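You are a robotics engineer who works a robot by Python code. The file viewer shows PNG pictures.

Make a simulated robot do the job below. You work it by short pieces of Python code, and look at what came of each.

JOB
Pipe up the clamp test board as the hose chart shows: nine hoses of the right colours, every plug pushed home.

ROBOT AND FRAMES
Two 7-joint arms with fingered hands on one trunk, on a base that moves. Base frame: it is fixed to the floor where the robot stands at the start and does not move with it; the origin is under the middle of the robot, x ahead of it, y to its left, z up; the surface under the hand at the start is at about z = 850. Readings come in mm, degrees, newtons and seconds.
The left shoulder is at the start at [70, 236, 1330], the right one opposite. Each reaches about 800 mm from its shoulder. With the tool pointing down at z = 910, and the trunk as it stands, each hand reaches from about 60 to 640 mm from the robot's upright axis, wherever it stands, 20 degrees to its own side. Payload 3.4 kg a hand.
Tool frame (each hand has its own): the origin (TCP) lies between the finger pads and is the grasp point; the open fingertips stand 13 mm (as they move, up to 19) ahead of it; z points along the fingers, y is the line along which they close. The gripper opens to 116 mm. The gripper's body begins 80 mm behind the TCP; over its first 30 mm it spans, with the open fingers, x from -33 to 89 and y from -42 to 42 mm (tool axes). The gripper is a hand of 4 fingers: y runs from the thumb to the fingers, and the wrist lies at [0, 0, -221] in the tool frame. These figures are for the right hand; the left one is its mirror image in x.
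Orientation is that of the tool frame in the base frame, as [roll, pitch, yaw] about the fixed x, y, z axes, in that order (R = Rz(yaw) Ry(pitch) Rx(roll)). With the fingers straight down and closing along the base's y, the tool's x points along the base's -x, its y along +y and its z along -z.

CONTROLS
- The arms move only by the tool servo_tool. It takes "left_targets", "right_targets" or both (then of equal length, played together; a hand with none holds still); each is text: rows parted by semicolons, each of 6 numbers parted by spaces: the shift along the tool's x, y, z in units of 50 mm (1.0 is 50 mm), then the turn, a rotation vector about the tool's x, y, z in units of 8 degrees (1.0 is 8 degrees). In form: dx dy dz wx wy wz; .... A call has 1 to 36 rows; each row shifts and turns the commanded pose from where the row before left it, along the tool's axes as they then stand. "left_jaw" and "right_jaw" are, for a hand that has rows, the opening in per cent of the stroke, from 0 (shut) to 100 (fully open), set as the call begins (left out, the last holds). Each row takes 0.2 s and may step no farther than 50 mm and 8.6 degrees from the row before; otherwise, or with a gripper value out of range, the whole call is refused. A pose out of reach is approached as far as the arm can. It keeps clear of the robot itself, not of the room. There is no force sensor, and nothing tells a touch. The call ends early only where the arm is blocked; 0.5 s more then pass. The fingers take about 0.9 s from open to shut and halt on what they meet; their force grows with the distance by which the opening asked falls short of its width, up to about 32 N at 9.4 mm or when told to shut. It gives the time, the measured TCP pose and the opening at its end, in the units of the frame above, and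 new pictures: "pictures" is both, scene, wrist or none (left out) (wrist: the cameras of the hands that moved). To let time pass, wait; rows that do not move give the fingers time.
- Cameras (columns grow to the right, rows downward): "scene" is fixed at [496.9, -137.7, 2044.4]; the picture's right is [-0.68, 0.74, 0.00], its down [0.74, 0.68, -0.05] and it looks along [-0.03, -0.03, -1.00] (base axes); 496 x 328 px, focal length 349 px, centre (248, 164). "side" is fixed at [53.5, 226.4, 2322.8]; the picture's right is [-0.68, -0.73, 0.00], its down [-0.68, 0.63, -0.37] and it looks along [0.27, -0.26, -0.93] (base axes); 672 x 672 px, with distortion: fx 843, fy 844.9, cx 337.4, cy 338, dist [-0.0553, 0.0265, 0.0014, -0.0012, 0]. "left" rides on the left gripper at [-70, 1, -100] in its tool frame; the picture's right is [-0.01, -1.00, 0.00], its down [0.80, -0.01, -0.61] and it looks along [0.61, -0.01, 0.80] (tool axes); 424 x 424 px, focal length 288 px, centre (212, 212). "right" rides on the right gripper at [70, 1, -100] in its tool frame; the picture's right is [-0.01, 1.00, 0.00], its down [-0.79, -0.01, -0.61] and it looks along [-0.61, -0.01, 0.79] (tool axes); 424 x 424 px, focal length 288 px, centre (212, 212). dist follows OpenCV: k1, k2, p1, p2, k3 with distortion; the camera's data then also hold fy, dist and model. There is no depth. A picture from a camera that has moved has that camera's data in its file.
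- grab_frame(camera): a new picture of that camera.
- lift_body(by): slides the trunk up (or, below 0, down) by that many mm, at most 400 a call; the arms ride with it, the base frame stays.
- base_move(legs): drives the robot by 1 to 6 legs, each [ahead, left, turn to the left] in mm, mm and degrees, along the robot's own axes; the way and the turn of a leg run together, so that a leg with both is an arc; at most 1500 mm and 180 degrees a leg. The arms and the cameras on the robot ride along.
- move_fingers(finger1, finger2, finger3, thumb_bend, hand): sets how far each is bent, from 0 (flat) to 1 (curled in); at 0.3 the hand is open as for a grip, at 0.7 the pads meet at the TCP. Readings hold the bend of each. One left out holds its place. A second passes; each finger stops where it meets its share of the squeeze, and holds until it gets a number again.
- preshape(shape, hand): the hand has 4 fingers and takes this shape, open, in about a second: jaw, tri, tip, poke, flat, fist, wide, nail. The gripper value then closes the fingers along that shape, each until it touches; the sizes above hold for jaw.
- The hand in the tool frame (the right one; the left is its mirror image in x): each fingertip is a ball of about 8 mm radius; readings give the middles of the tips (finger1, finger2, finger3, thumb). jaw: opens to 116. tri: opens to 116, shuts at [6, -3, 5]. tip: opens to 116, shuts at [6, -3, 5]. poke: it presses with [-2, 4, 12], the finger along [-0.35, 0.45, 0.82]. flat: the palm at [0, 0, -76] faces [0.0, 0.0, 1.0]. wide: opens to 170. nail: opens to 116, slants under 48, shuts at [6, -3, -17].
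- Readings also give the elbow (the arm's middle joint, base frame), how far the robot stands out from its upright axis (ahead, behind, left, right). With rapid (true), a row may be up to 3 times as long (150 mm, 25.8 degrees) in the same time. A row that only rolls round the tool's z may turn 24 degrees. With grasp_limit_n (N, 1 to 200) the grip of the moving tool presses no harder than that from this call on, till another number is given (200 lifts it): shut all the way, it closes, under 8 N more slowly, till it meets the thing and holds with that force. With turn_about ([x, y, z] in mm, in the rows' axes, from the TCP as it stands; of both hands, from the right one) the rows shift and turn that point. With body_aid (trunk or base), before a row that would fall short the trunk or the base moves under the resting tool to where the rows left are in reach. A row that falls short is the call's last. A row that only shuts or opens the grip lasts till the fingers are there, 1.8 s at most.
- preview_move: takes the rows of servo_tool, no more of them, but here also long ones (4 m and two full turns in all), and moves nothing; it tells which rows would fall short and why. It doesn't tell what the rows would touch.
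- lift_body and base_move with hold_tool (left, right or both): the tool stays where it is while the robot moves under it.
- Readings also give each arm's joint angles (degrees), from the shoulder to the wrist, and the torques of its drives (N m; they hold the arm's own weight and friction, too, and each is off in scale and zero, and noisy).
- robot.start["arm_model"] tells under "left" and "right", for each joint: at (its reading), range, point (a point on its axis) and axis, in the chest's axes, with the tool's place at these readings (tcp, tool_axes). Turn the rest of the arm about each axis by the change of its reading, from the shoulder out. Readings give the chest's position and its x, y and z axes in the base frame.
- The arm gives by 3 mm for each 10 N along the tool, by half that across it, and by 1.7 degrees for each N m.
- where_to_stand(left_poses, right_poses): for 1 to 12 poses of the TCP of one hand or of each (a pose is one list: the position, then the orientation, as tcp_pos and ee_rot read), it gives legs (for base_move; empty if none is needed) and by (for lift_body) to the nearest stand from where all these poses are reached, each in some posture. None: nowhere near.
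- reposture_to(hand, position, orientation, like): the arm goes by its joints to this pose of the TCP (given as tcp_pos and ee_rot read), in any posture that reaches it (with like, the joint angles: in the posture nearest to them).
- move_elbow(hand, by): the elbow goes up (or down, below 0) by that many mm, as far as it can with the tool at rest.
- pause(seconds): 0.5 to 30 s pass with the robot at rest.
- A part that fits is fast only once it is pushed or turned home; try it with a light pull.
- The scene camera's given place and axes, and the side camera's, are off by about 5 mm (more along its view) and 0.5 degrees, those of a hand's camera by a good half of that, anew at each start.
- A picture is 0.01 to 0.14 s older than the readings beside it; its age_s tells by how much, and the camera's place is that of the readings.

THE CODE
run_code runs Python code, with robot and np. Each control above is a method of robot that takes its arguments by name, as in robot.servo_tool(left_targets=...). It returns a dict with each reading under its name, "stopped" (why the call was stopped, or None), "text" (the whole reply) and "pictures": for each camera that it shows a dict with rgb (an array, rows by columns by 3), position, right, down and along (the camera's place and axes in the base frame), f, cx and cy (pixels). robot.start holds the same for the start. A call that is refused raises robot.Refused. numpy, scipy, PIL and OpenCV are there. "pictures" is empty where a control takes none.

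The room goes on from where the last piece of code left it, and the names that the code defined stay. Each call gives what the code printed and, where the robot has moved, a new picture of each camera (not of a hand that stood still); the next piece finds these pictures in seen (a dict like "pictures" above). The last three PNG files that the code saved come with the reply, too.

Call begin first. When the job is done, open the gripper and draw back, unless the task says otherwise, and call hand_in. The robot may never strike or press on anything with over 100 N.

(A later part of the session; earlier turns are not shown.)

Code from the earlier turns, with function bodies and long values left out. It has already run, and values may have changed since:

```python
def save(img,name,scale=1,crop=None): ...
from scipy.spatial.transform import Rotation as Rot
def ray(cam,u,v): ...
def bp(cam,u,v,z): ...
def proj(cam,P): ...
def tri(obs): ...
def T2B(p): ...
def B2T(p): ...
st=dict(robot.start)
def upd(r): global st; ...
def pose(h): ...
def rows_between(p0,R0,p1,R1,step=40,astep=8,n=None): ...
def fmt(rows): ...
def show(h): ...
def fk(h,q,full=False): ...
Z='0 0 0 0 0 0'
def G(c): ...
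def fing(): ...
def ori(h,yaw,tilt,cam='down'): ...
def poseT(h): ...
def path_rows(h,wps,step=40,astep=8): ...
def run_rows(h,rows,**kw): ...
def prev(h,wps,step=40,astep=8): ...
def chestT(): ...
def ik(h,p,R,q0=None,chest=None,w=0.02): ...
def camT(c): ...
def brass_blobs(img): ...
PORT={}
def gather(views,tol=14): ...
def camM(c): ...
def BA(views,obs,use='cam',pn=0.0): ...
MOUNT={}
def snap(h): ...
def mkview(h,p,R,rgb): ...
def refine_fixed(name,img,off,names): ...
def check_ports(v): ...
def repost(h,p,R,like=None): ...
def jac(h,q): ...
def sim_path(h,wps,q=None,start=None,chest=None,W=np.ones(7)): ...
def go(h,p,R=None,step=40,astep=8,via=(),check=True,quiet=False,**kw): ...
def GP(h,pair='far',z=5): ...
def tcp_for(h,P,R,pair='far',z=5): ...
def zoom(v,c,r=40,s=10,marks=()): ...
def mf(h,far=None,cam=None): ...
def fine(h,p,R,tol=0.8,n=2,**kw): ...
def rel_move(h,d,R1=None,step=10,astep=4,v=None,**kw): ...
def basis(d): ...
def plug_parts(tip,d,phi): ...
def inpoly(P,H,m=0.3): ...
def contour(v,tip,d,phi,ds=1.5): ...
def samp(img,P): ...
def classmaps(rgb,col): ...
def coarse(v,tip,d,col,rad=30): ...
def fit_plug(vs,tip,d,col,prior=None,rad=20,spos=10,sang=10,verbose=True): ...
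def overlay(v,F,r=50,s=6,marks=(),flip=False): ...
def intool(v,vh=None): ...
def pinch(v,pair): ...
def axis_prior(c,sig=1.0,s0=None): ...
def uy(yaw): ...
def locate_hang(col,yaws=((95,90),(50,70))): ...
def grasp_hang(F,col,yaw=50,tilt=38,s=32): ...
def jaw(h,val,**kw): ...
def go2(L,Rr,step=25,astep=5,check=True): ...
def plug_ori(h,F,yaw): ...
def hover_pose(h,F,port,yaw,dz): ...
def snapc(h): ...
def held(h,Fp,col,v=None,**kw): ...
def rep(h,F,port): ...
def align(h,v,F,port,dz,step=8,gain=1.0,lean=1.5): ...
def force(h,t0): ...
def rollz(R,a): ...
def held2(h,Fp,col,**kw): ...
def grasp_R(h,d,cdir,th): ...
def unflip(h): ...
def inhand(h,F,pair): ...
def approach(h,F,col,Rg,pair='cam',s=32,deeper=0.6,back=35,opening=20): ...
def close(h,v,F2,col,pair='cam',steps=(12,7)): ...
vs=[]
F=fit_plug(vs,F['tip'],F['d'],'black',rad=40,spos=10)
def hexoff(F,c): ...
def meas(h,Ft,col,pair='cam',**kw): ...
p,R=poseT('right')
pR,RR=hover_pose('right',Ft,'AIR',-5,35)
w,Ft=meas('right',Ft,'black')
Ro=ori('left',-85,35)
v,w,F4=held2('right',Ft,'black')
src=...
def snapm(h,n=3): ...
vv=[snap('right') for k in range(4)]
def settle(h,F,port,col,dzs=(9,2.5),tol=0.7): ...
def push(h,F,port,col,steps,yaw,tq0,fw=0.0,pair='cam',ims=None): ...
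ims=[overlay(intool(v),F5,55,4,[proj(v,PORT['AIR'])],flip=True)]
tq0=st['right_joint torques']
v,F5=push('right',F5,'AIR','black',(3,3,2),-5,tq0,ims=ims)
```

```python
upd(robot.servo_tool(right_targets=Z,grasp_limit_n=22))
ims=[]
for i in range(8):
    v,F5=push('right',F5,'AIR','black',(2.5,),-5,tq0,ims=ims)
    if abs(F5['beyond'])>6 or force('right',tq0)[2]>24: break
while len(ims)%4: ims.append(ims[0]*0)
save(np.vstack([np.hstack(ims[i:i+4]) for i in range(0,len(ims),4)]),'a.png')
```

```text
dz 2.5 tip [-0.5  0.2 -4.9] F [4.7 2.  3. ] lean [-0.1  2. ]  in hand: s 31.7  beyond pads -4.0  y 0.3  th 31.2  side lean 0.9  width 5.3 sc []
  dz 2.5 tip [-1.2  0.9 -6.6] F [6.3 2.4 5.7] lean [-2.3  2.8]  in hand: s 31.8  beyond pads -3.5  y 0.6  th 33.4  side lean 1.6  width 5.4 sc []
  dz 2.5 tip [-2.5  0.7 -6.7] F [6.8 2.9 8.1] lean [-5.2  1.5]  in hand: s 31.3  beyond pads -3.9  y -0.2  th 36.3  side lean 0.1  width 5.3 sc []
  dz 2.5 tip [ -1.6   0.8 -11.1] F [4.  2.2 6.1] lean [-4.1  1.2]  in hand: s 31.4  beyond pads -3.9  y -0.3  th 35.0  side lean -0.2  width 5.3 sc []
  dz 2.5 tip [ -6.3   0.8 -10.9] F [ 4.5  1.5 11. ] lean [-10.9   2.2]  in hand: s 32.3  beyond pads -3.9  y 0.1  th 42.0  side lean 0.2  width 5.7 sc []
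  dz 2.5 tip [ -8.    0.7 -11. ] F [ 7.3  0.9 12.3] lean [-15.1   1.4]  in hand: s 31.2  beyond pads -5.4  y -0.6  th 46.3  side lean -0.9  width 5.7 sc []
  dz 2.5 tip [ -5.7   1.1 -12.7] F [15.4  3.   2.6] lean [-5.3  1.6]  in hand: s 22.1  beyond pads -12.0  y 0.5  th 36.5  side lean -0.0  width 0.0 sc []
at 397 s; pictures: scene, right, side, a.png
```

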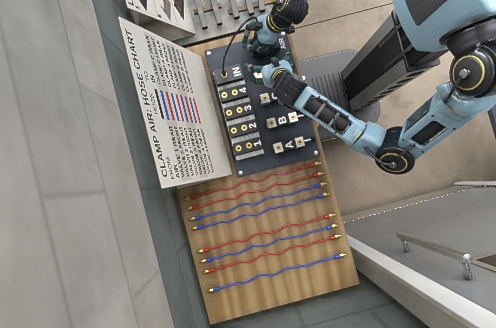

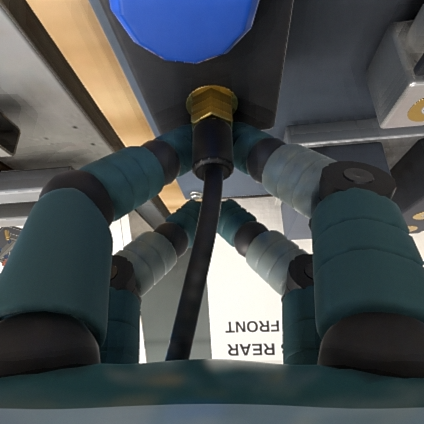

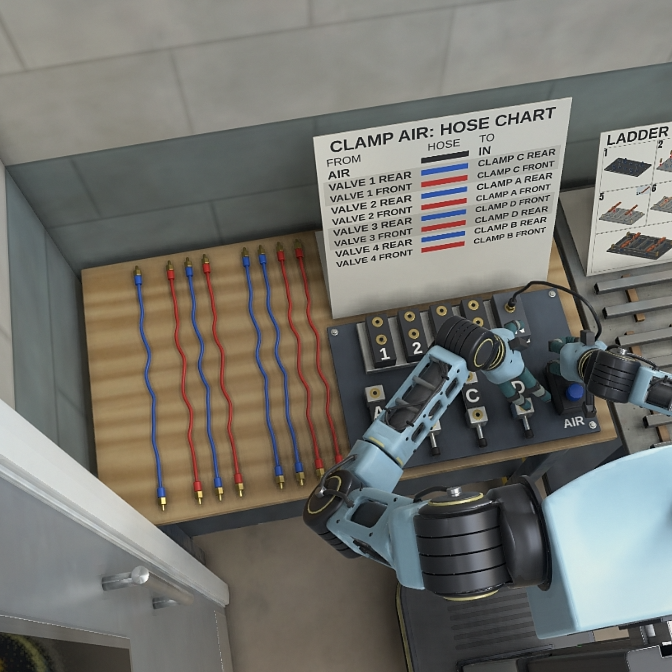

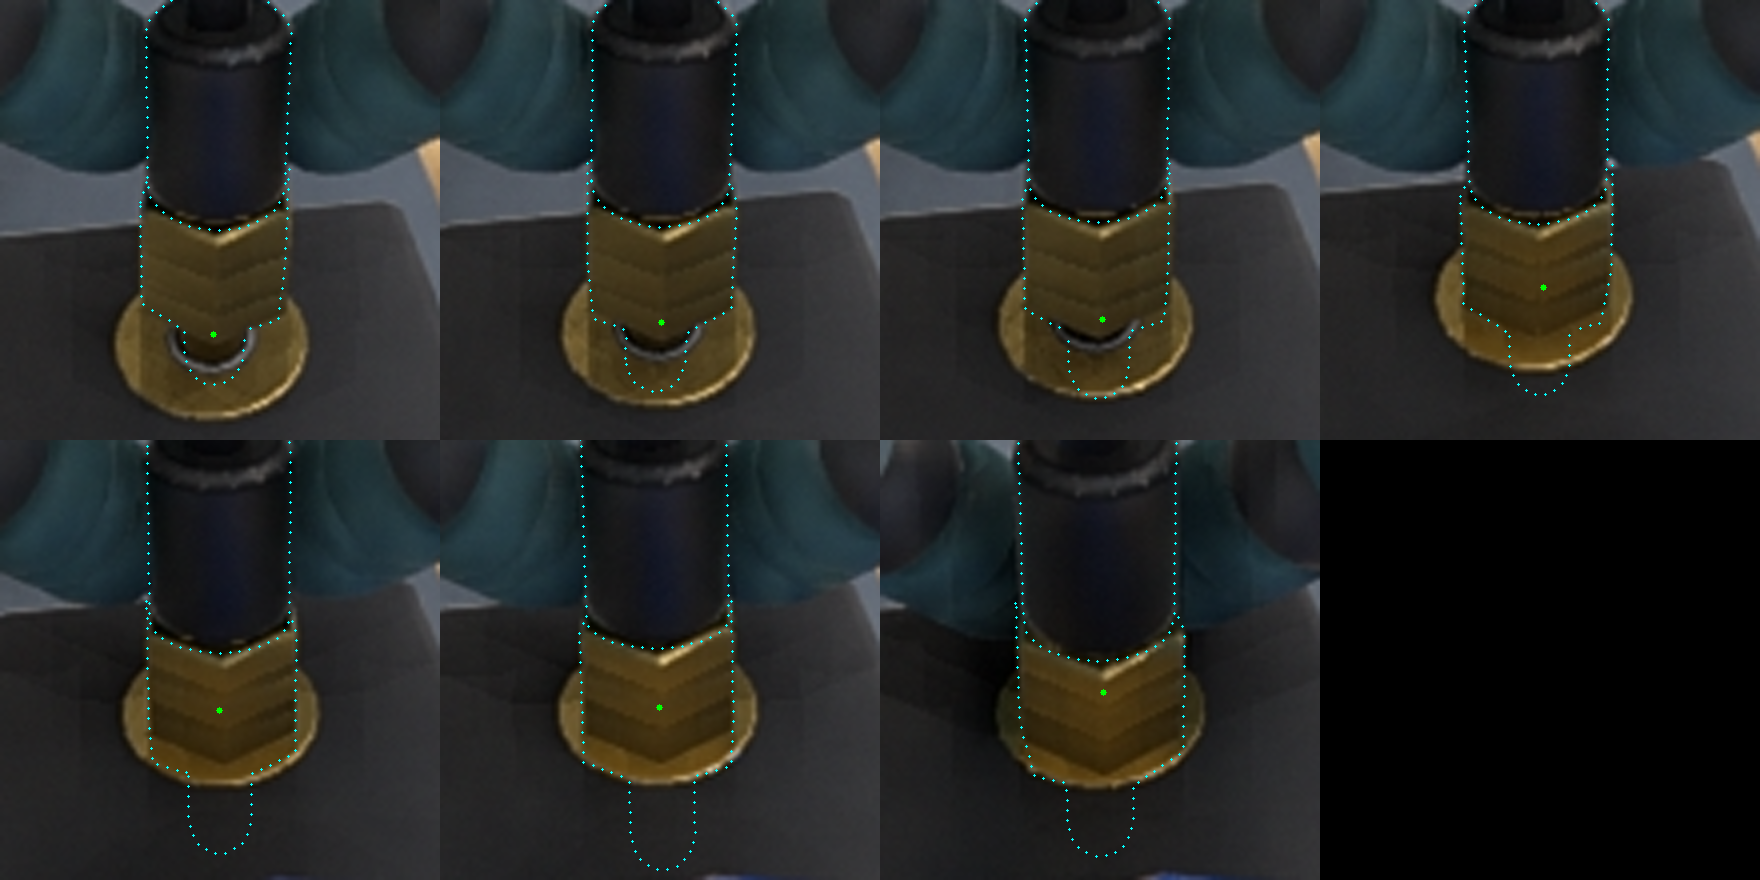

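```python
rel_move('right',[-2,0,7],step=3)
upd(robot.servo_tool(right_targets=Z,right_jaw=36,grasp_limit_n=200))
p,R=poseT('right');go('right',p+[-45,0,40],None,step=12);go('right',[300,-400,1100],ori('right',20,30),step=25)
w=snapc('left')
Ro=ori('left',-80,48);go('left',PORT['AIR']+[0,0,85]-185*uy(-80)-Ro@MOUNT['left'][0],Ro,step=20);w2=snapc('left')
save(np.hstack([zoom(x,proj(x,PORT['AIR']+[0,0,12]),35,9)[::-1,::-1] for x in(w,w2)]),'a.png')
go('left',[350,0,1120],ori('left',-45,35),step=25);show('left');show('right')
```

```text
Traceback (most recent call last):
  File "code67", line 3, in <module>
    p,R=poseT('right');go('right',p+[-45,0,40],None,step=12);go('right',[300,-400,1100],ori('right',20,30),step=25)
                                                             ~~^^^^^^^^^^^^^^^^^^^^^^^^^^^^^^^^^^^^^^^^^^^^^^^^^^^^
  File "code20", line 11, in go
    if 'would fall short' in t: raise RuntimeError(t.split('\n')[0])
                                ^^^^^^^^^^^^^^^^^^^^^^^^^^^^^^^^^^^^
RuntimeError: right hand would fall short: row 7, 8 (row 7: joint 4 at its end (1 is at the shoulder); short by 10.0 mm and 1.0 degrees; the last pose is in reach with the trunk moved by -300.0 mm; with body_aid the robot looks for a place from which the rows are in reach)
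at 401 s; pictures: scene, right, side
```

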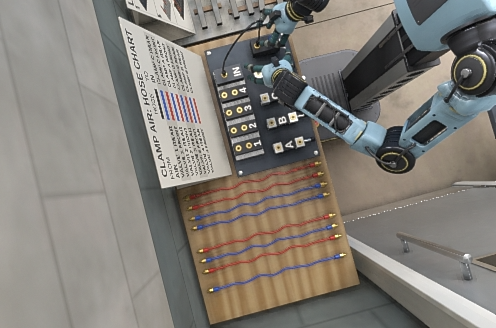

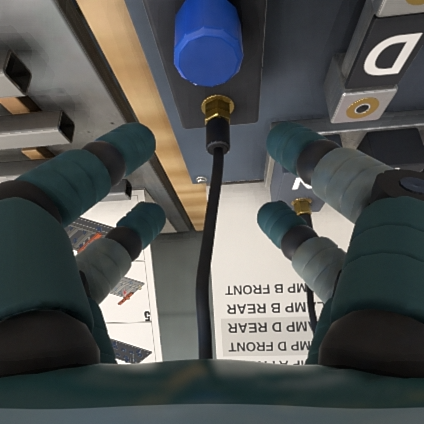

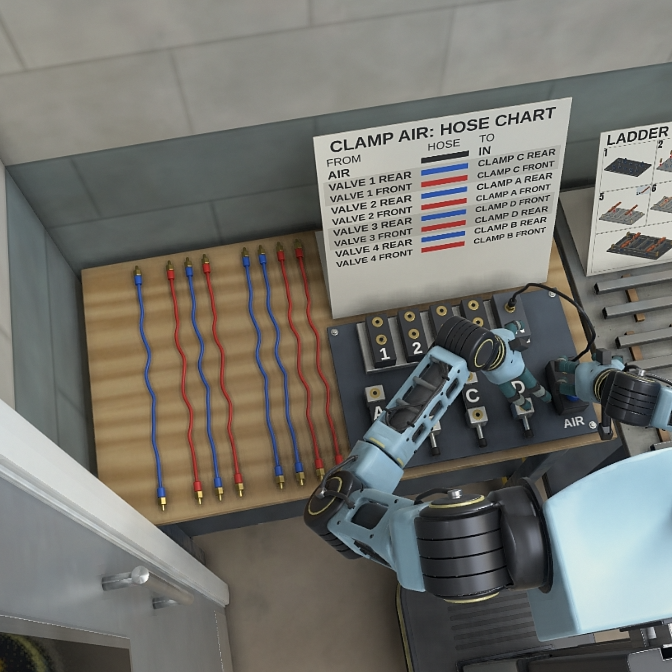

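```python
p,R=poseT('right');go('right',p+[-35,0,40],None,step=15);go('right',[310,-430,1090],ori('right',10,15),step=25)
w=snapc('left')
Ro=ori('left',-80,48);go('left',PORT['AIR']+[0,0,85]-185*uy(-80)-Ro@MOUNT['left'][0],Ro,step=20);w2=snapc('left')
save(np.hstack([zoom(x,proj(x,PORT['AIR']+[0,0,12]),35,9)[::-1,::-1] for x in(w,w2)]),'a.png')
go('left',[370,30,1100],ori('left',-60,35),step=25);show('left');show('right')
```

```text
left T [ 367.1   29.9 1100.5] x [0.41, -0.71, 0.58] z [0.29, -0.5, -0.82] w 115.4 q [-1.2, 59.3, -14.3, 124.4, 71.1, -63.3, -116.0] elb [  46.9  304.5 1267.3]
right T [ 310.4 -430.7 1088.6] x [-0.95, -0.17, -0.26] z [0.26, 0.05, -0.97] w 42.2 q [11.1, 78.0, -34.0, 137.3, 54.6, -72.8, -45.0] elb [  48.9 -665.5 1349.6]
at 409 s; pictures: scene, right, left, side, a.png
```

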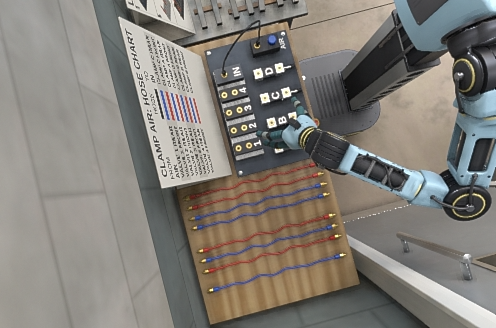

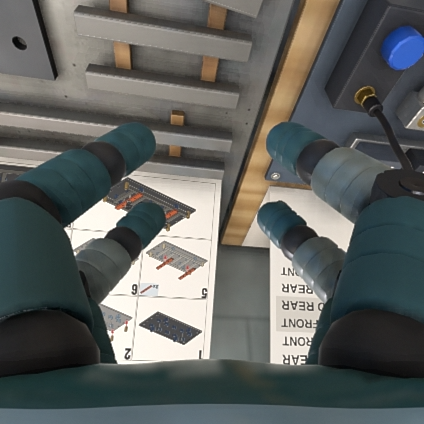

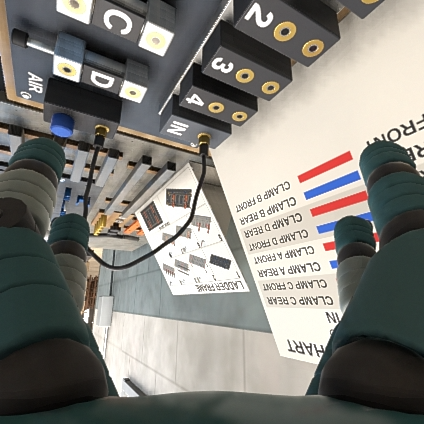

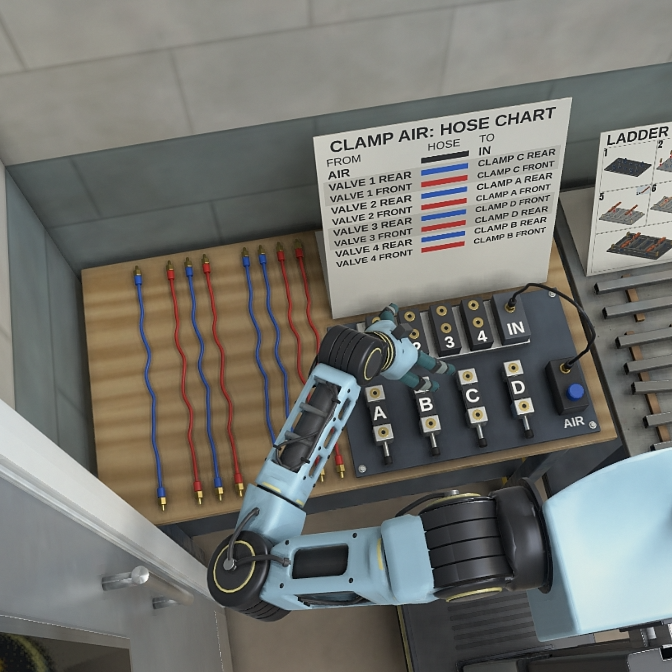

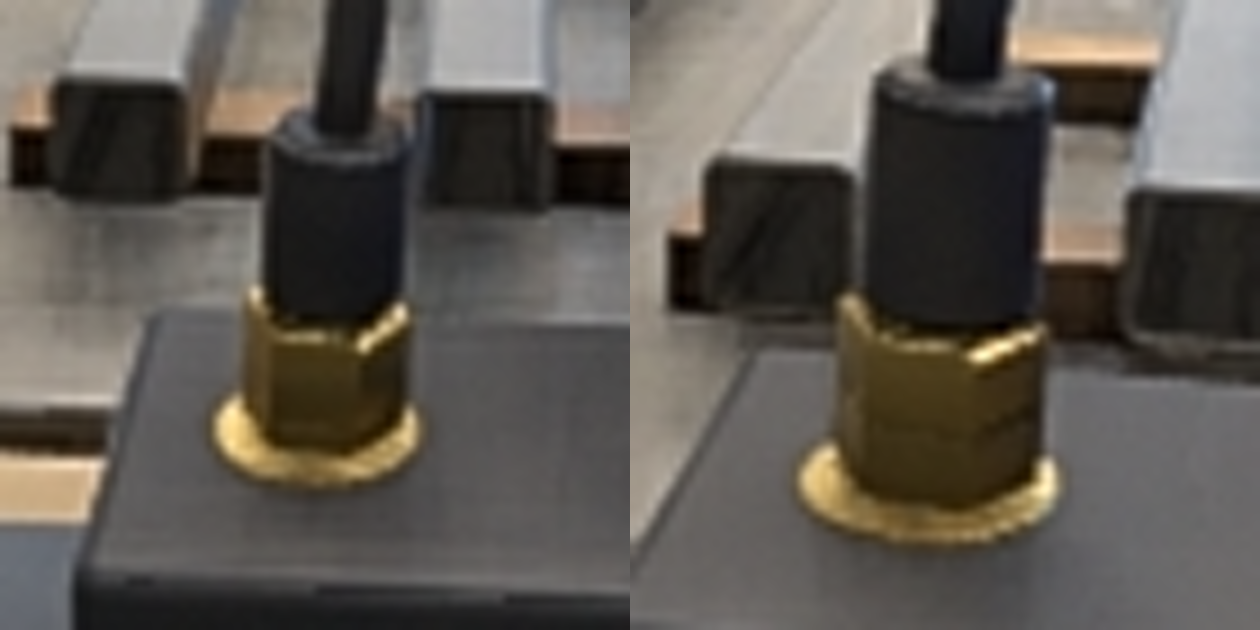

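```python
def stand(V,L,hold=None):
    c,Rc=chestT();d=Rc.T@(np.array([V,L,c[2]])-c)
    if np.linalg.norm(d[:2])>12:
        kw={} if hold is None else dict(hold_tool=hold)
        r=upd(robot.base_move(legs=[[float(d[0]),float(d[1]),0]],**kw))
        if r.get('stopped'): raise RuntimeError(r['stopped'])
    print('stand',chestT()[0])
def trunk(z,hold=None):
    d=z-chestT()[0][2]
    if abs(d)>8:
        kw={} if hold is None else dict(hold_tool=hold)
        r=upd(robot.lift_body(by=float(d),**kw))
        if r.get('stopped'): raise RuntimeError(r['stopped'])
def elbow_to(h,z):
    d=z-st[h+'_elbow'][2]
    if abs(d)>10: upd(robot.move_elbow(hand=h,by=float(d)))
PARK=([380,-460,1060],ori('right',30,35))
go('right',*PARK);elbow_to('right',1200);show('right')
elbow_to('left',1190);show('left')
R=ori('left',0,70,'up');p=[470,160,1150]
go('left',p,ori('left',0,50))
q,e,el=ik('left',p,R,q0=[0,15,0,115,15,-40,90]);print(q,e,el)
repost('left',p,R,q)
stand(10,-45,'right');trunk(1232,'right');show('left');show('right')
```

```text
right T [ 379.9 -459.7 1061.4] x [-0.71, -0.41, -0.57] z [0.49, 0.28, -0.82] w 42.2 q [-18.6, 35.9, 9.7, 122.7, 49.0, -70.1, -109.2] elb [ -29.3 -561.7 1198.9]
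left T [ 366.8   29.7 1100.5] x [0.41, -0.7, 0.58] z [0.29, -0.5, -0.82] w 115.4 q [-5.7, 36.8, -0.9, 124.4, 60.6, -82.4, -125.0] elb [  27.7  236.4 1191.5]
[-17.8  16.2  11.4 124.3  19.  -38.1  90.7] 0.003506904497537739 [ -35.   152.5 1157. ]
left T [ 470.7  159.9 1150.4] x [-0.34, -0.0, -0.94] z [0.94, -0.0, -0.34] w 115.4 q [-18.2, 15.9, 11.6, 125.0, 18.9, -38.3, 90.8] elb [ -36.1  149.8 1156.2]
stand [   9.1  -47.1 1413. ]
left T [531.4 278.6 969.2] x [-0.34, -0.0, -0.94] z [0.94, -0.0, -0.34] w 115.4 q [-18.2, 15.9, 11.6, 124.8, 19.0, -38.1, 90.7] elb [ 25.9 272.2 976.3]
right T [ 380.4 -460.5 1062.3] x [-0.71, -0.41, -0.57] z [0.49, 0.28, -0.82] w 42.2 q [-29.5, 49.4, 55.1, 127.4, 84.7, -91.7, -113.1] elb [  10.  -505.7 1085.8]
at 425 s; pictures: scene, right, left, side
```

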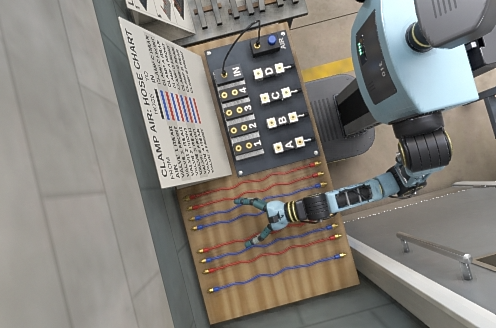

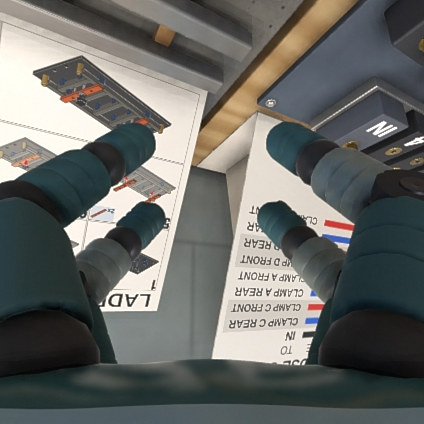

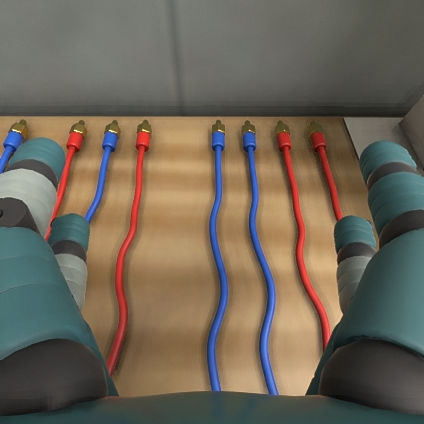

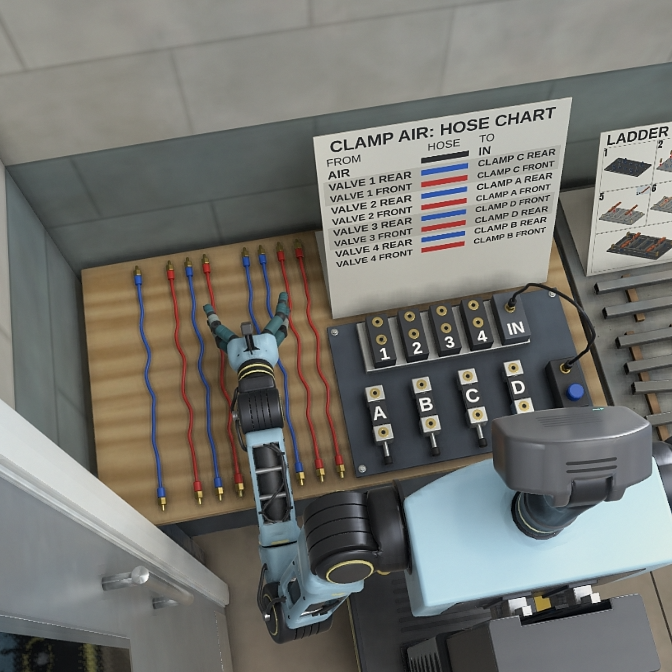

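```python
def grip(h,lim,wait=0.5):
    upd(robot.servo_tool(**{h+'_targets':';'.join([Z]*3),h+'_jaw':0},grasp_limit_n=lim))
    if wait: upd(robot.pause(seconds=wait))
    print('  grip',lim,st[h+'_bend'],st[h+'_fingertips'])
def table_prior(t,d): return np.array([(t[2]-857.2)/0.3,d[2]/0.01])
def pick(Lp,col,Vp=717.5,yaw0=0,dyaw=0,tilt=65):
    d=uy(yaw0);tip=np.array([Vp,Lp,857.2])
    R=ori('left',yaw0+dyaw,tilt,'up');pg=tcp_for('left',tip-32*d+[0,0,1],R,'far',4.5)
    go('left',pg+[0,0,45],R,step=30,left_jaw=19,grasp_limit_n=200)
    mf('left',cam=0.48)
    v=snap('left');F=fit_plug([v],tip,d,col,table_prior,rad=20,spos=8,sang=5);print('plug',F['tip'],np.degrees(np.arctan2(F['d'][1],F['d'][0])).round(1),F['sc'])
    assert F['sc'][0]>0.6
    R=ori('left',np.degrees(np.arctan2(F['d'][1],F['d'][0]))+dyaw,tilt,'up')
    def err(v,F): return tcp_for('left',F['tip']-32*F['d']+[0,0,1],v['R'],'far',4.5)-v['p']
    rel_move('left',tcp_for('left',F['tip']-32*F['d']+[0,0,15],R,'far',4.5)-v['p'],R,v=v,step=12)
    v=snap('left');F=fit_plug([v],F['tip'],F['d'],col,table_prior,rad=6,spos=3,sang=3)
    rel_move('left',err(v,F),v=v,step=5)
    for i in range(3):
        v=snap('left');F=fit_plug([v],F['tip'],F['d'],col,table_prior,rad=6,spos=3,sang=3);e=err(v,F);print('  err',e)
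        if abs(e[0])<1.3 and abs(e[1])<1.2 and abs(e[2])<0.9: break
        if i<2: rel_move('left',e*0.85,v=v)
    Ft=dict(tip=v['R'].T@(F['tip']-v['p']),d=v['R'].T@F['d'])
    w,Ft=meas('left',Ft,col,'far',sang=1.5);ims=[overlay(intool(w),Ft,60,4)]
    return Ft,ims
FL,ims=pick(276,'blue')
grip('left',5);w,FL=meas('left',FL,'blue','far',sang=1.5);ims.append(overlay(intool(w),FL,60,4))
grip('left',16);w,FL=meas('left',FL,'blue','far',sang=1.5);ims.append(overlay(intool(w),FL,60,4))
mf('left',cam=0.5);w,FL=meas('left',FL,'blue','far',sang=1.5);ims.append(overlay(intool(w),FL,60,4))
save(np.hstack(ims),'a.png')
```

```text
fingers [0.48, 0.63, 0.63, 0.48] [[-18.0, 39.5, 5.0], [19.3, 18.8, 5.6], [18.4, -19.0, 5.2], [-19.0, -40.8, 4.0]]
plug [719.4 270.9 857.1] -0.6 [1.27]
  err [ 0.2 -1.3 -0.9]
  err [-0.2 -0.7  0.3]
  in hand: s 32.6  beyond pads 2.3  y -0.8  th 26.4  side lean -0.2  width 64.5 sc [1.26]
     hex -9
  grip 5 [0.7, 0.67, 0.67, 0.7] [[-18.8, 6.9, 3.9], [19.1, 13.6, 4.5], [18.9, -13.3, 3.8], [-18.3, -4.8, 4.3]]
  in hand: s 32.8  beyond pads 3.3  y -0.2  th 27.4  side lean 0.2  width 2.2 sc [1.27]
     hex -10
  grip 16 [0.71, 0.68, 0.68, 0.71] [[-18.8, 6.9, 3.9], [19.1, 11.5, 3.8], [18.9, -12.2, 4.2], [-19.5, -3.5, 3.0]]
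  in hand: s 32.3  beyond pads 2.7  y 0.4  th 27.8  side lean 1.0  width 1.5 sc [1.2]
     hex 10
  fingers [0.61, 0.67, 0.67, 0.54] [[-19.1, 22.2, 5.7], [19.1, 11.5, 3.8], [18.9, -12.2, 4.2], [-19.1, -31.1, 5.5]]
  in hand: s 32.7  beyond pads 3.1  y 0.0  th 27.3  side lean 0.4  width 37.4 sc [1.24]
     hex -11
at 437 s; pictures: scene, left, side, a.png
```

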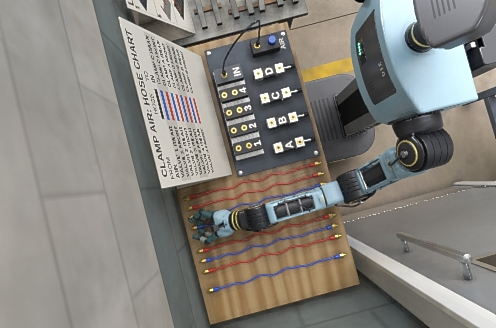

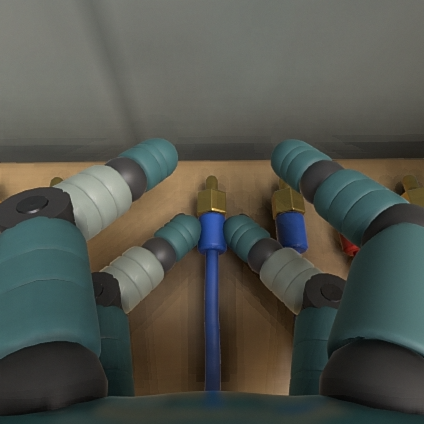

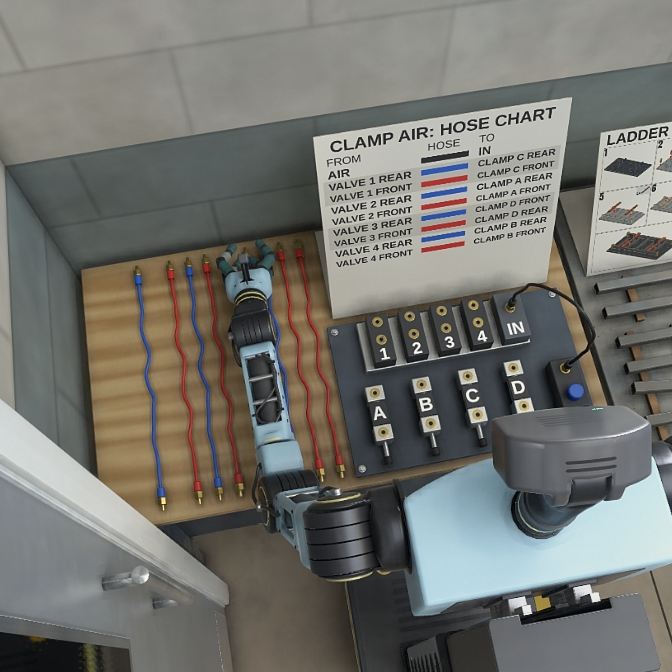

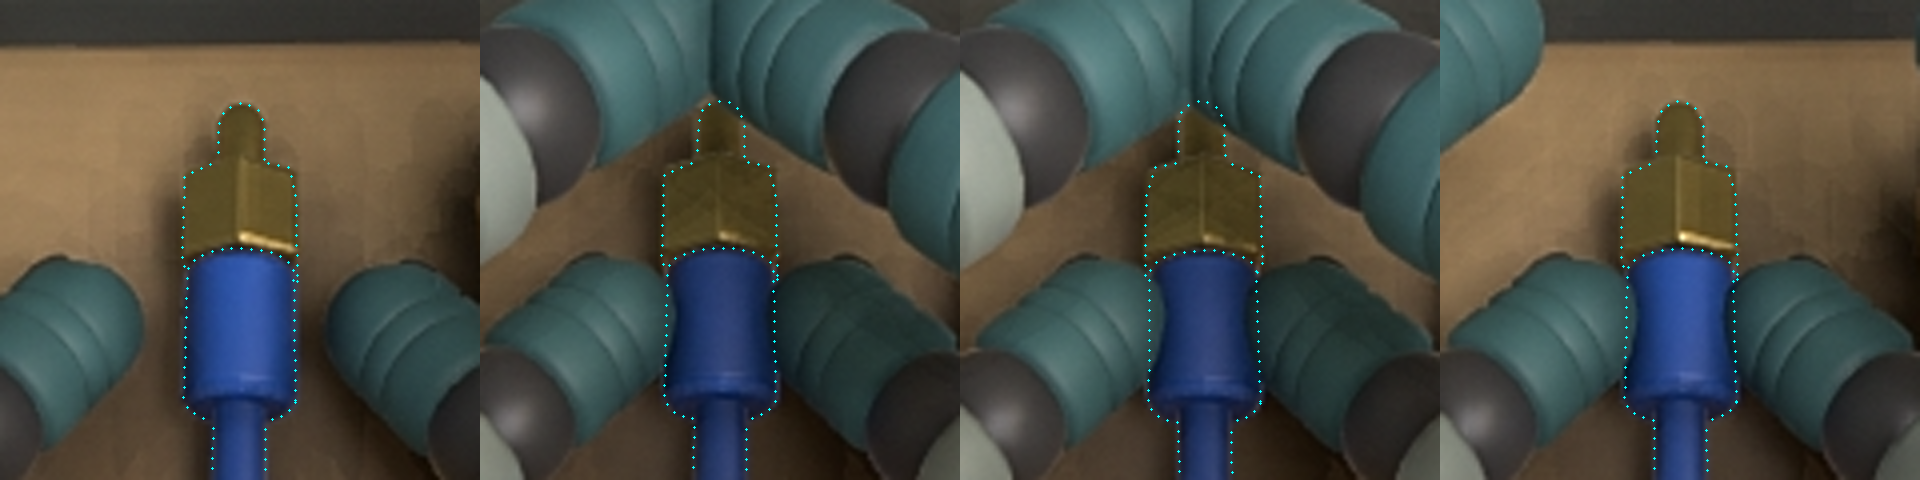

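```python
upd(robot.servo_tool(left_targets=Z,left_jaw=19,grasp_limit_n=200));mf('left',cam=0.48)
tq=st['left_joint torques'];print(poseT('left')[0])
rel_move('left',[0,0,-2.7]);print(poseT('left')[0],force('left',tq))
w,FL=meas('left',FL,'blue','far',sang=1.5);ims=[overlay(intool(w),FL,60,4)]
grip('left',5);w,FL=meas('left',FL,'blue','far',sang=1.5);ims.append(overlay(intool(w),FL,60,4))
grip('left',20);w,FL=meas('left',FL,'blue','far',sang=1.5);ims.append(overlay(intool(w),FL,60,4))
rel_move('left',[-3,0,30],step=8)
mf('left',cam=0.5);w,FL=meas('left',FL,'blue','far',sang=3);ims.append(overlay(intool(w),FL,60,4))
save(np.hstack(ims),'a.png')
```

```text
fingers [0.48, 0.6, 0.6, 0.48] [[-18.8, 40.0, 4.6], [18.3, 22.2, 5.0], [19.4, -21.6, 4.0], [-19.1, -40.3, 5.2]]
[691.5 271.  876.9]
[691.3 271.2 876.8] [ 1.  -0.7  3. ]
  in hand: s 32.2  beyond pads 2.2  y -0.4  th 26.5  side lean 0.0  width 64.4 sc [1.27]
     hex -11
  grip 5 [0.7, 0.68, 0.66, 0.7] [[-19.0, 7.3, 3.8], [18.9, 10.7, 4.7], [19.5, -14.1, 4.5], [-19.9, -4.5, 3.7]]
  in hand: s 32.8  beyond pads 2.6  y -2.2  th 26.8  side lean -0.6  width 0.2 sc [1.24]
     hex -12
  grip 20 [0.71, 0.69, 0.67, 0.7] [[-19.6, 6.8, 4.9], [19.2, 9.8, 3.1], [19.4, -12.7, 4.7], [-19.0, -2.6, 3.5]]
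  in hand: s 32.8  beyond pads 2.3  y -2.1  th 27.2  side lean -0.2  width 0.9 sc [1.17]
     hex -13
  fingers [0.59, 0.68, 0.66, 0.5] [[-18.4, 24.4, 4.4], [19.8, 10.5, 3.8], [19.4, -12.7, 4.7], [-19.1, -36.5, 3.6]]
  in hand: s 31.7  beyond pads -0.1  y -2.2  th 26.7  side lean -0.7  width 44.8 sc [1.19]
     hex -8
at 447 s; pictures: scene, left, side, a.png
```

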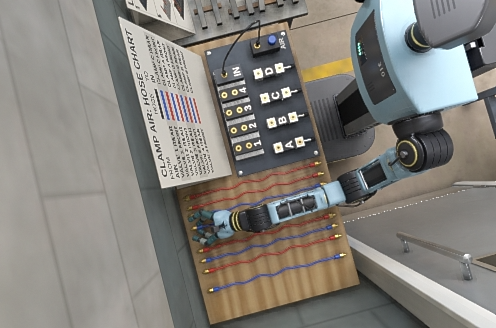

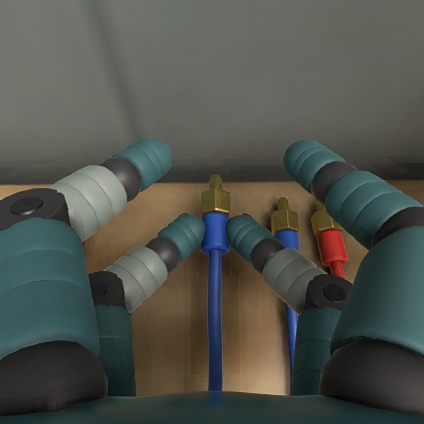

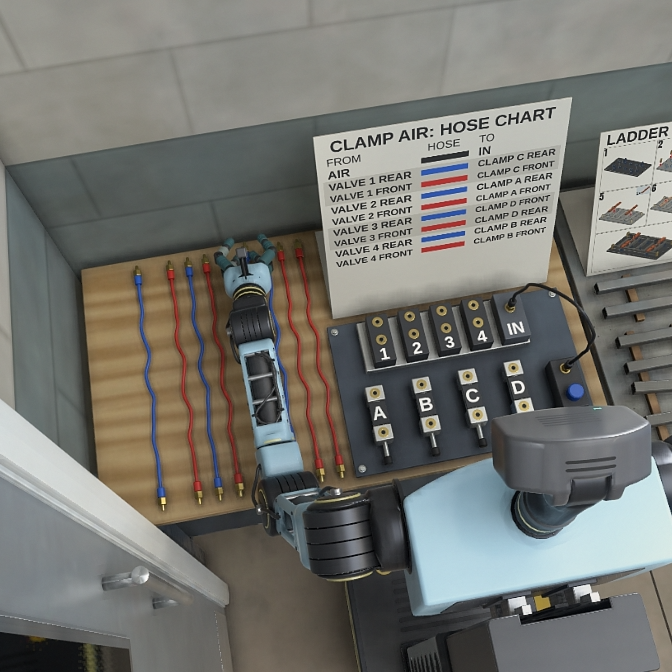

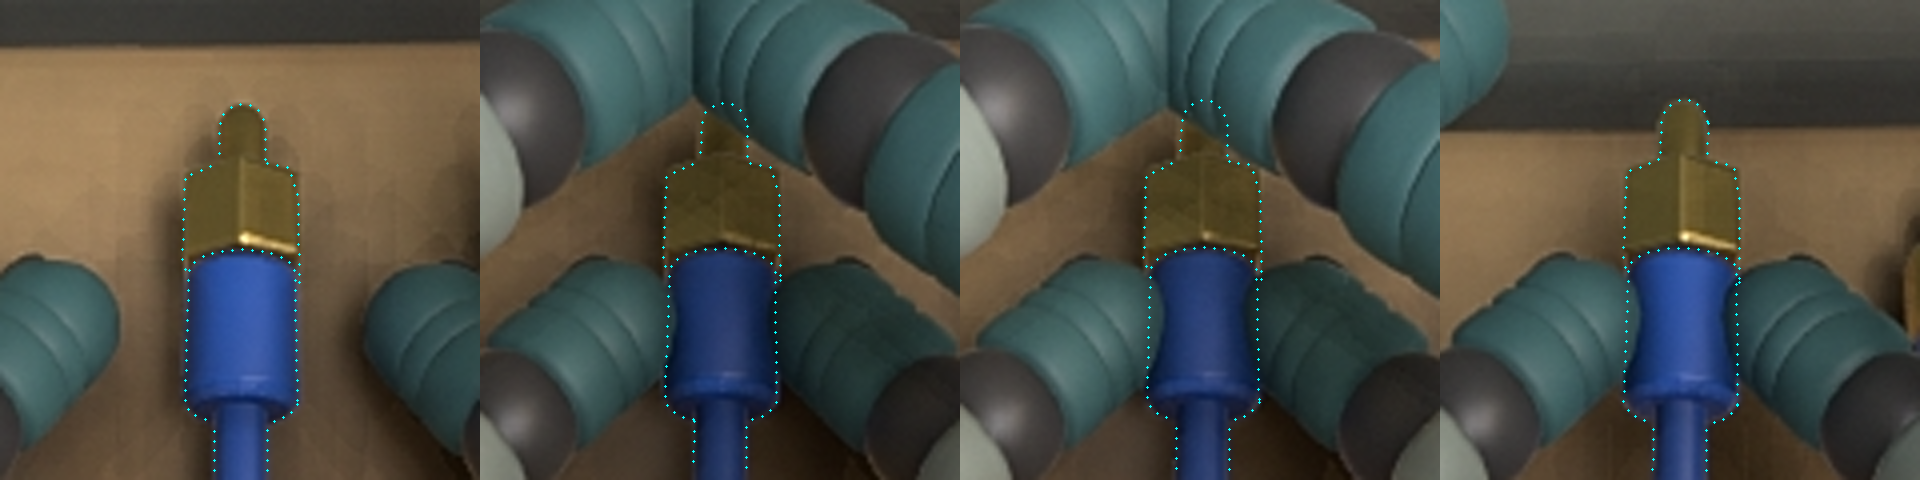

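```python
HANG=([455,165,1490],ori('left',-20,133,'up'))
def to_hang():
    p,R=poseT('left');L0=p[1]
    go('left',[660,L0,970],ori('left',0,78,'up'),step=15,astep=4)
    trunk(1415,'right')
    wps=[([560,min(L0,330),1270],ori('left',0,105,'up')),([480,min(L0,300),1400],ori('left',-5,125,'up')),HANG]
    go('left',*wps[-1],via=wps[:-1],step=22,astep=5);show('left')
to_hang()
w,FL=meas('left',FL,'blue','far',sang=5)
show('right')
go('right',[380,-400,1190],ori('right',30,38));go('right',[370,-60,1180],ori('right',60,38));show('right')
mf('right',far=0.55,cam=0.55)
F,vs=locate_hang('blue',((90,90),(45,70)));show('right')
save(np.hstack([overlay(intool(w),FL,45,5)]+[overlay(v,F,45,5,flip=True) for v in vs]),'a.png')
```

```text
left T [ 455.7  165.7 1492.8] x [0.64, -0.23, -0.73] z [0.69, -0.25, 0.68] w 45.0 q [-8.8, 20.7, 4.4, 143.9, 28.8, 0.7, 90.3] elb [  69.5  288.5 1154.5]
  in hand: s 32.0  beyond pads 2.1  y -1.4  th 30.3  side lean 0.4  width 45.0 sc [0.9]
     hex 3
right T [ 379.2 -461.1 1060.9] x [-0.71, -0.41, -0.57] z [0.5, 0.28, -0.82] w 42.2 q [-35.2, 36.3, 34.5, 116.9, 68.9, -69.7, -131.3] elb [ -27.3 -454.8 1226.1]
Traceback (most recent call last):
  File "code72", line 11, in <module>
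    go('right',[380,-400,1190],ori('right',30,38));go('right',[370,-60,1180],ori('right',60,38));show('right')
                                                   ~~^^^^^^^^^^^^^^^^^^^^^^^^^^^^^^^^^^^^^^^^^^^
  File "code20", line 11, in go
    if 'would fall short' in t: raise RuntimeError(t.split('\n')[0])
                                ^^^^^^^^^^^^^^^^^^^^^^^^^^^^^^^^^^^^
RuntimeError: right hand would fall short: row 3, 4, 5, 6 (row 3: joint 4 at its end (1 is at the shoulder); short by 38.0 mm and 3.0 degrees; another posture of the arm reaches the last pose; with body_aid the robot looks for a place from which the rows are in reach)
at 459 s; pictures: scene, right, left, side
```

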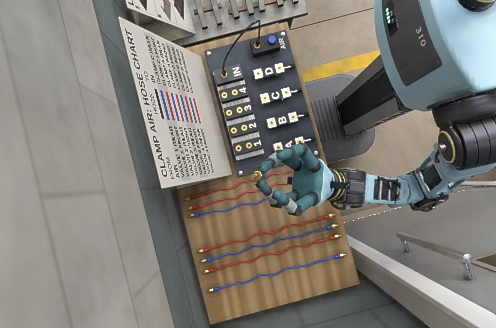

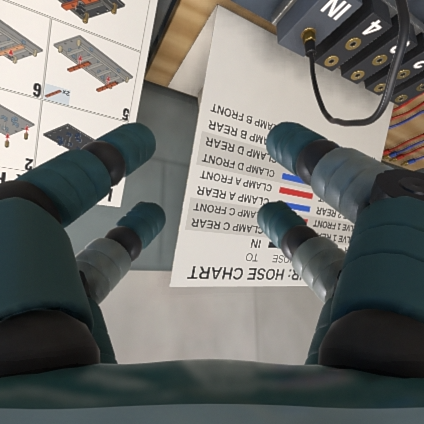

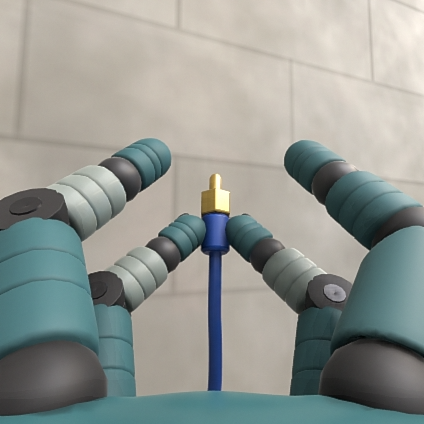

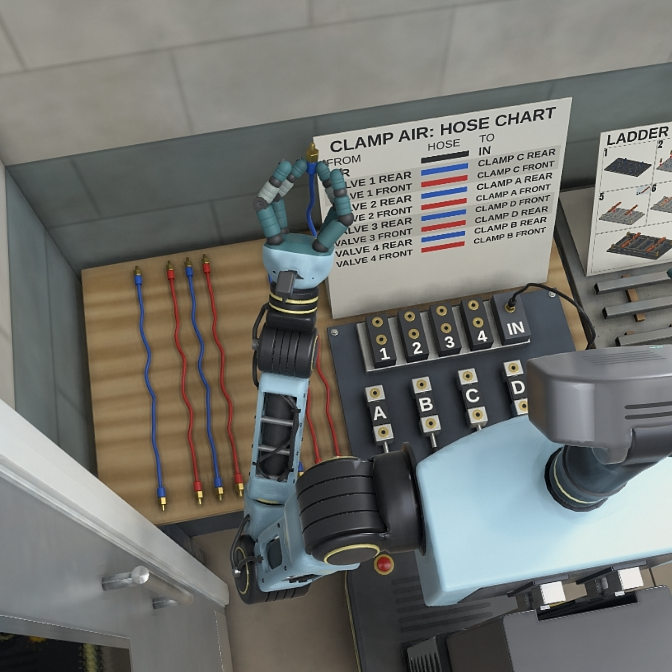

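```python
def right_over(L1=0):
    go('right',[440,L1,1165],ori('right',65,38),via=[([470,-300,1170],ori('right',40,35))],right_jaw=38,grasp_limit_n=200);show('right')
right_over()
elbow_to('right',1280);show('right')
F,vs=locate_hang('blue',((90,90),(45,70)));show('right')
save(np.hstack([overlay(intool(w),FL,45,5)]+[overlay(v,F,45,5,flip=True) for v in vs]),'a.png')
```

```text
right T [ 440.4    1.8 1167.6] x [-0.33, -0.71, -0.62] z [0.26, 0.56, -0.79] w 43.8 q [34.2, 20.1, -47.7, 117.5, 45.4, -82.3, -91.4] elb [ 241.5 -358.3 1205.8]
right T [ 440.3    1.3 1167.4] x [-0.33, -0.71, -0.62] z [0.26, 0.56, -0.78] w 43.9 q [55.2, 32.2, -68.8, 117.5, 56.4, -66.0, -78.1] elb [ 282.1 -404.2 1286.1]
hang [ 462.5  167.4 1022.9] [ 4.6  3.6 -6.7] [0.029, -0.012, -1.0] [1.21, 1.13]
right T [ 416.5  124.6 1084. ] x [-0.56, -0.56, -0.62] z [0.44, 0.43, -0.79] w 44.2 q [45.3, 3.5, -80.0, 98.0, 20.5, -71.5, -47.3] elb [ 273.3 -272.4 1225.2]
at 471 s; pictures: scene, right, side, a.png
```

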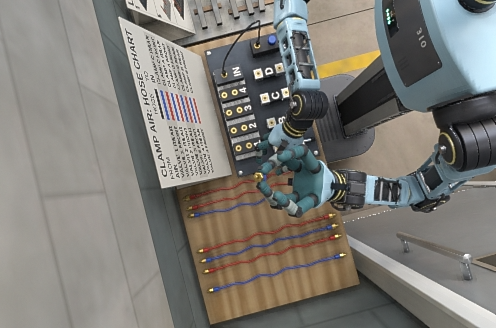

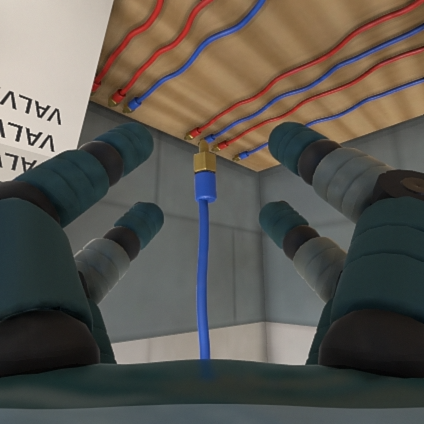

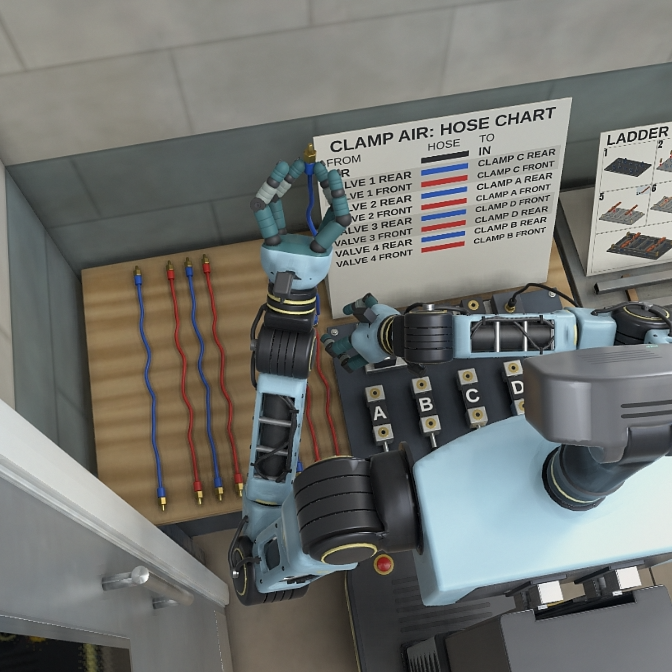

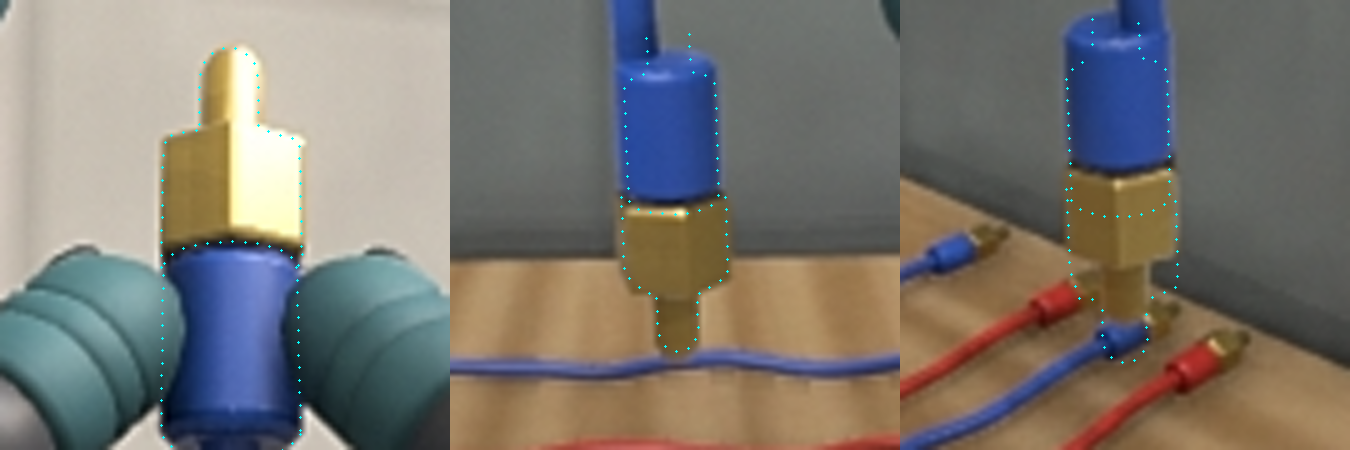

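```python
upd(robot.pause(seconds=2));show('left');print(chestT()[0])
def locate_hang(col,yaws=((90,90),(45,70)),guess=None):
    vl=snap('left');Pl=vl['p']+vl['R']@pinch(vl,'far');z=vl['R'][:,2].copy();z[2]=0;z/=np.linalg.norm(z)
    hang=Pl-12*z+[0,0,-452] if guess is None else guess;vs=[]
    for yaw,dist in yaws:
        R=ori('right',yaw,38);go('right',tcp_for('right',hang+[0,0,40]-dist*uy(yaw),R,'cam'),R,step=25,astep=6);upd(robot.pause(seconds=2));vs.append(snap('right'))
        print('  left at',poseT('left')[0],'chest',chestT()[0])
    F=fit_plug(vs,hang,[0,0,-1],col,rad=40,spos=20);print('hang',F['tip'],F['tip']-hang,np.round(F['d'],3).tolist(),F['sc'])
    return F,vs
F,vs=locate_hang('blue');show('right')
save(np.hstack([overlay(v,F,45,5,flip=True) for v in vs]),'a.png')
```

```text
left T [ 456.3  167.  1492.3] x [0.64, -0.23, -0.73] z [0.69, -0.25, 0.68] w 45.0 q [-9.4, 20.9, 4.5, 144.0, 28.8, 1.2, 90.3] elb [  67.3  292.6 1158.2]
[  10.1  -45.  1414.2]
  left at [ 456.4  166.7 1492.4] chest [   9.7  -43.9 1414.3]
  left at [ 456.3  167.1 1492.3] chest [   9.3  -43.5 1414.3]
hang [ 456.6  164.9 1029.9] [-3.4  0.7  0.4] [0.022, -0.01, -1.0] [1.2, 1.17]
right T [ 418.3  121.7 1085.9] x [-0.56, -0.55, -0.62] z [0.44, 0.44, -0.79] w 44.2 q [46.6, 4.3, -80.6, 98.5, 21.8, -71.0, -46.2] elb [ 278.9 -276.5 1227.9]
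at 486 s; pictures: scene, right, side, a.png
```

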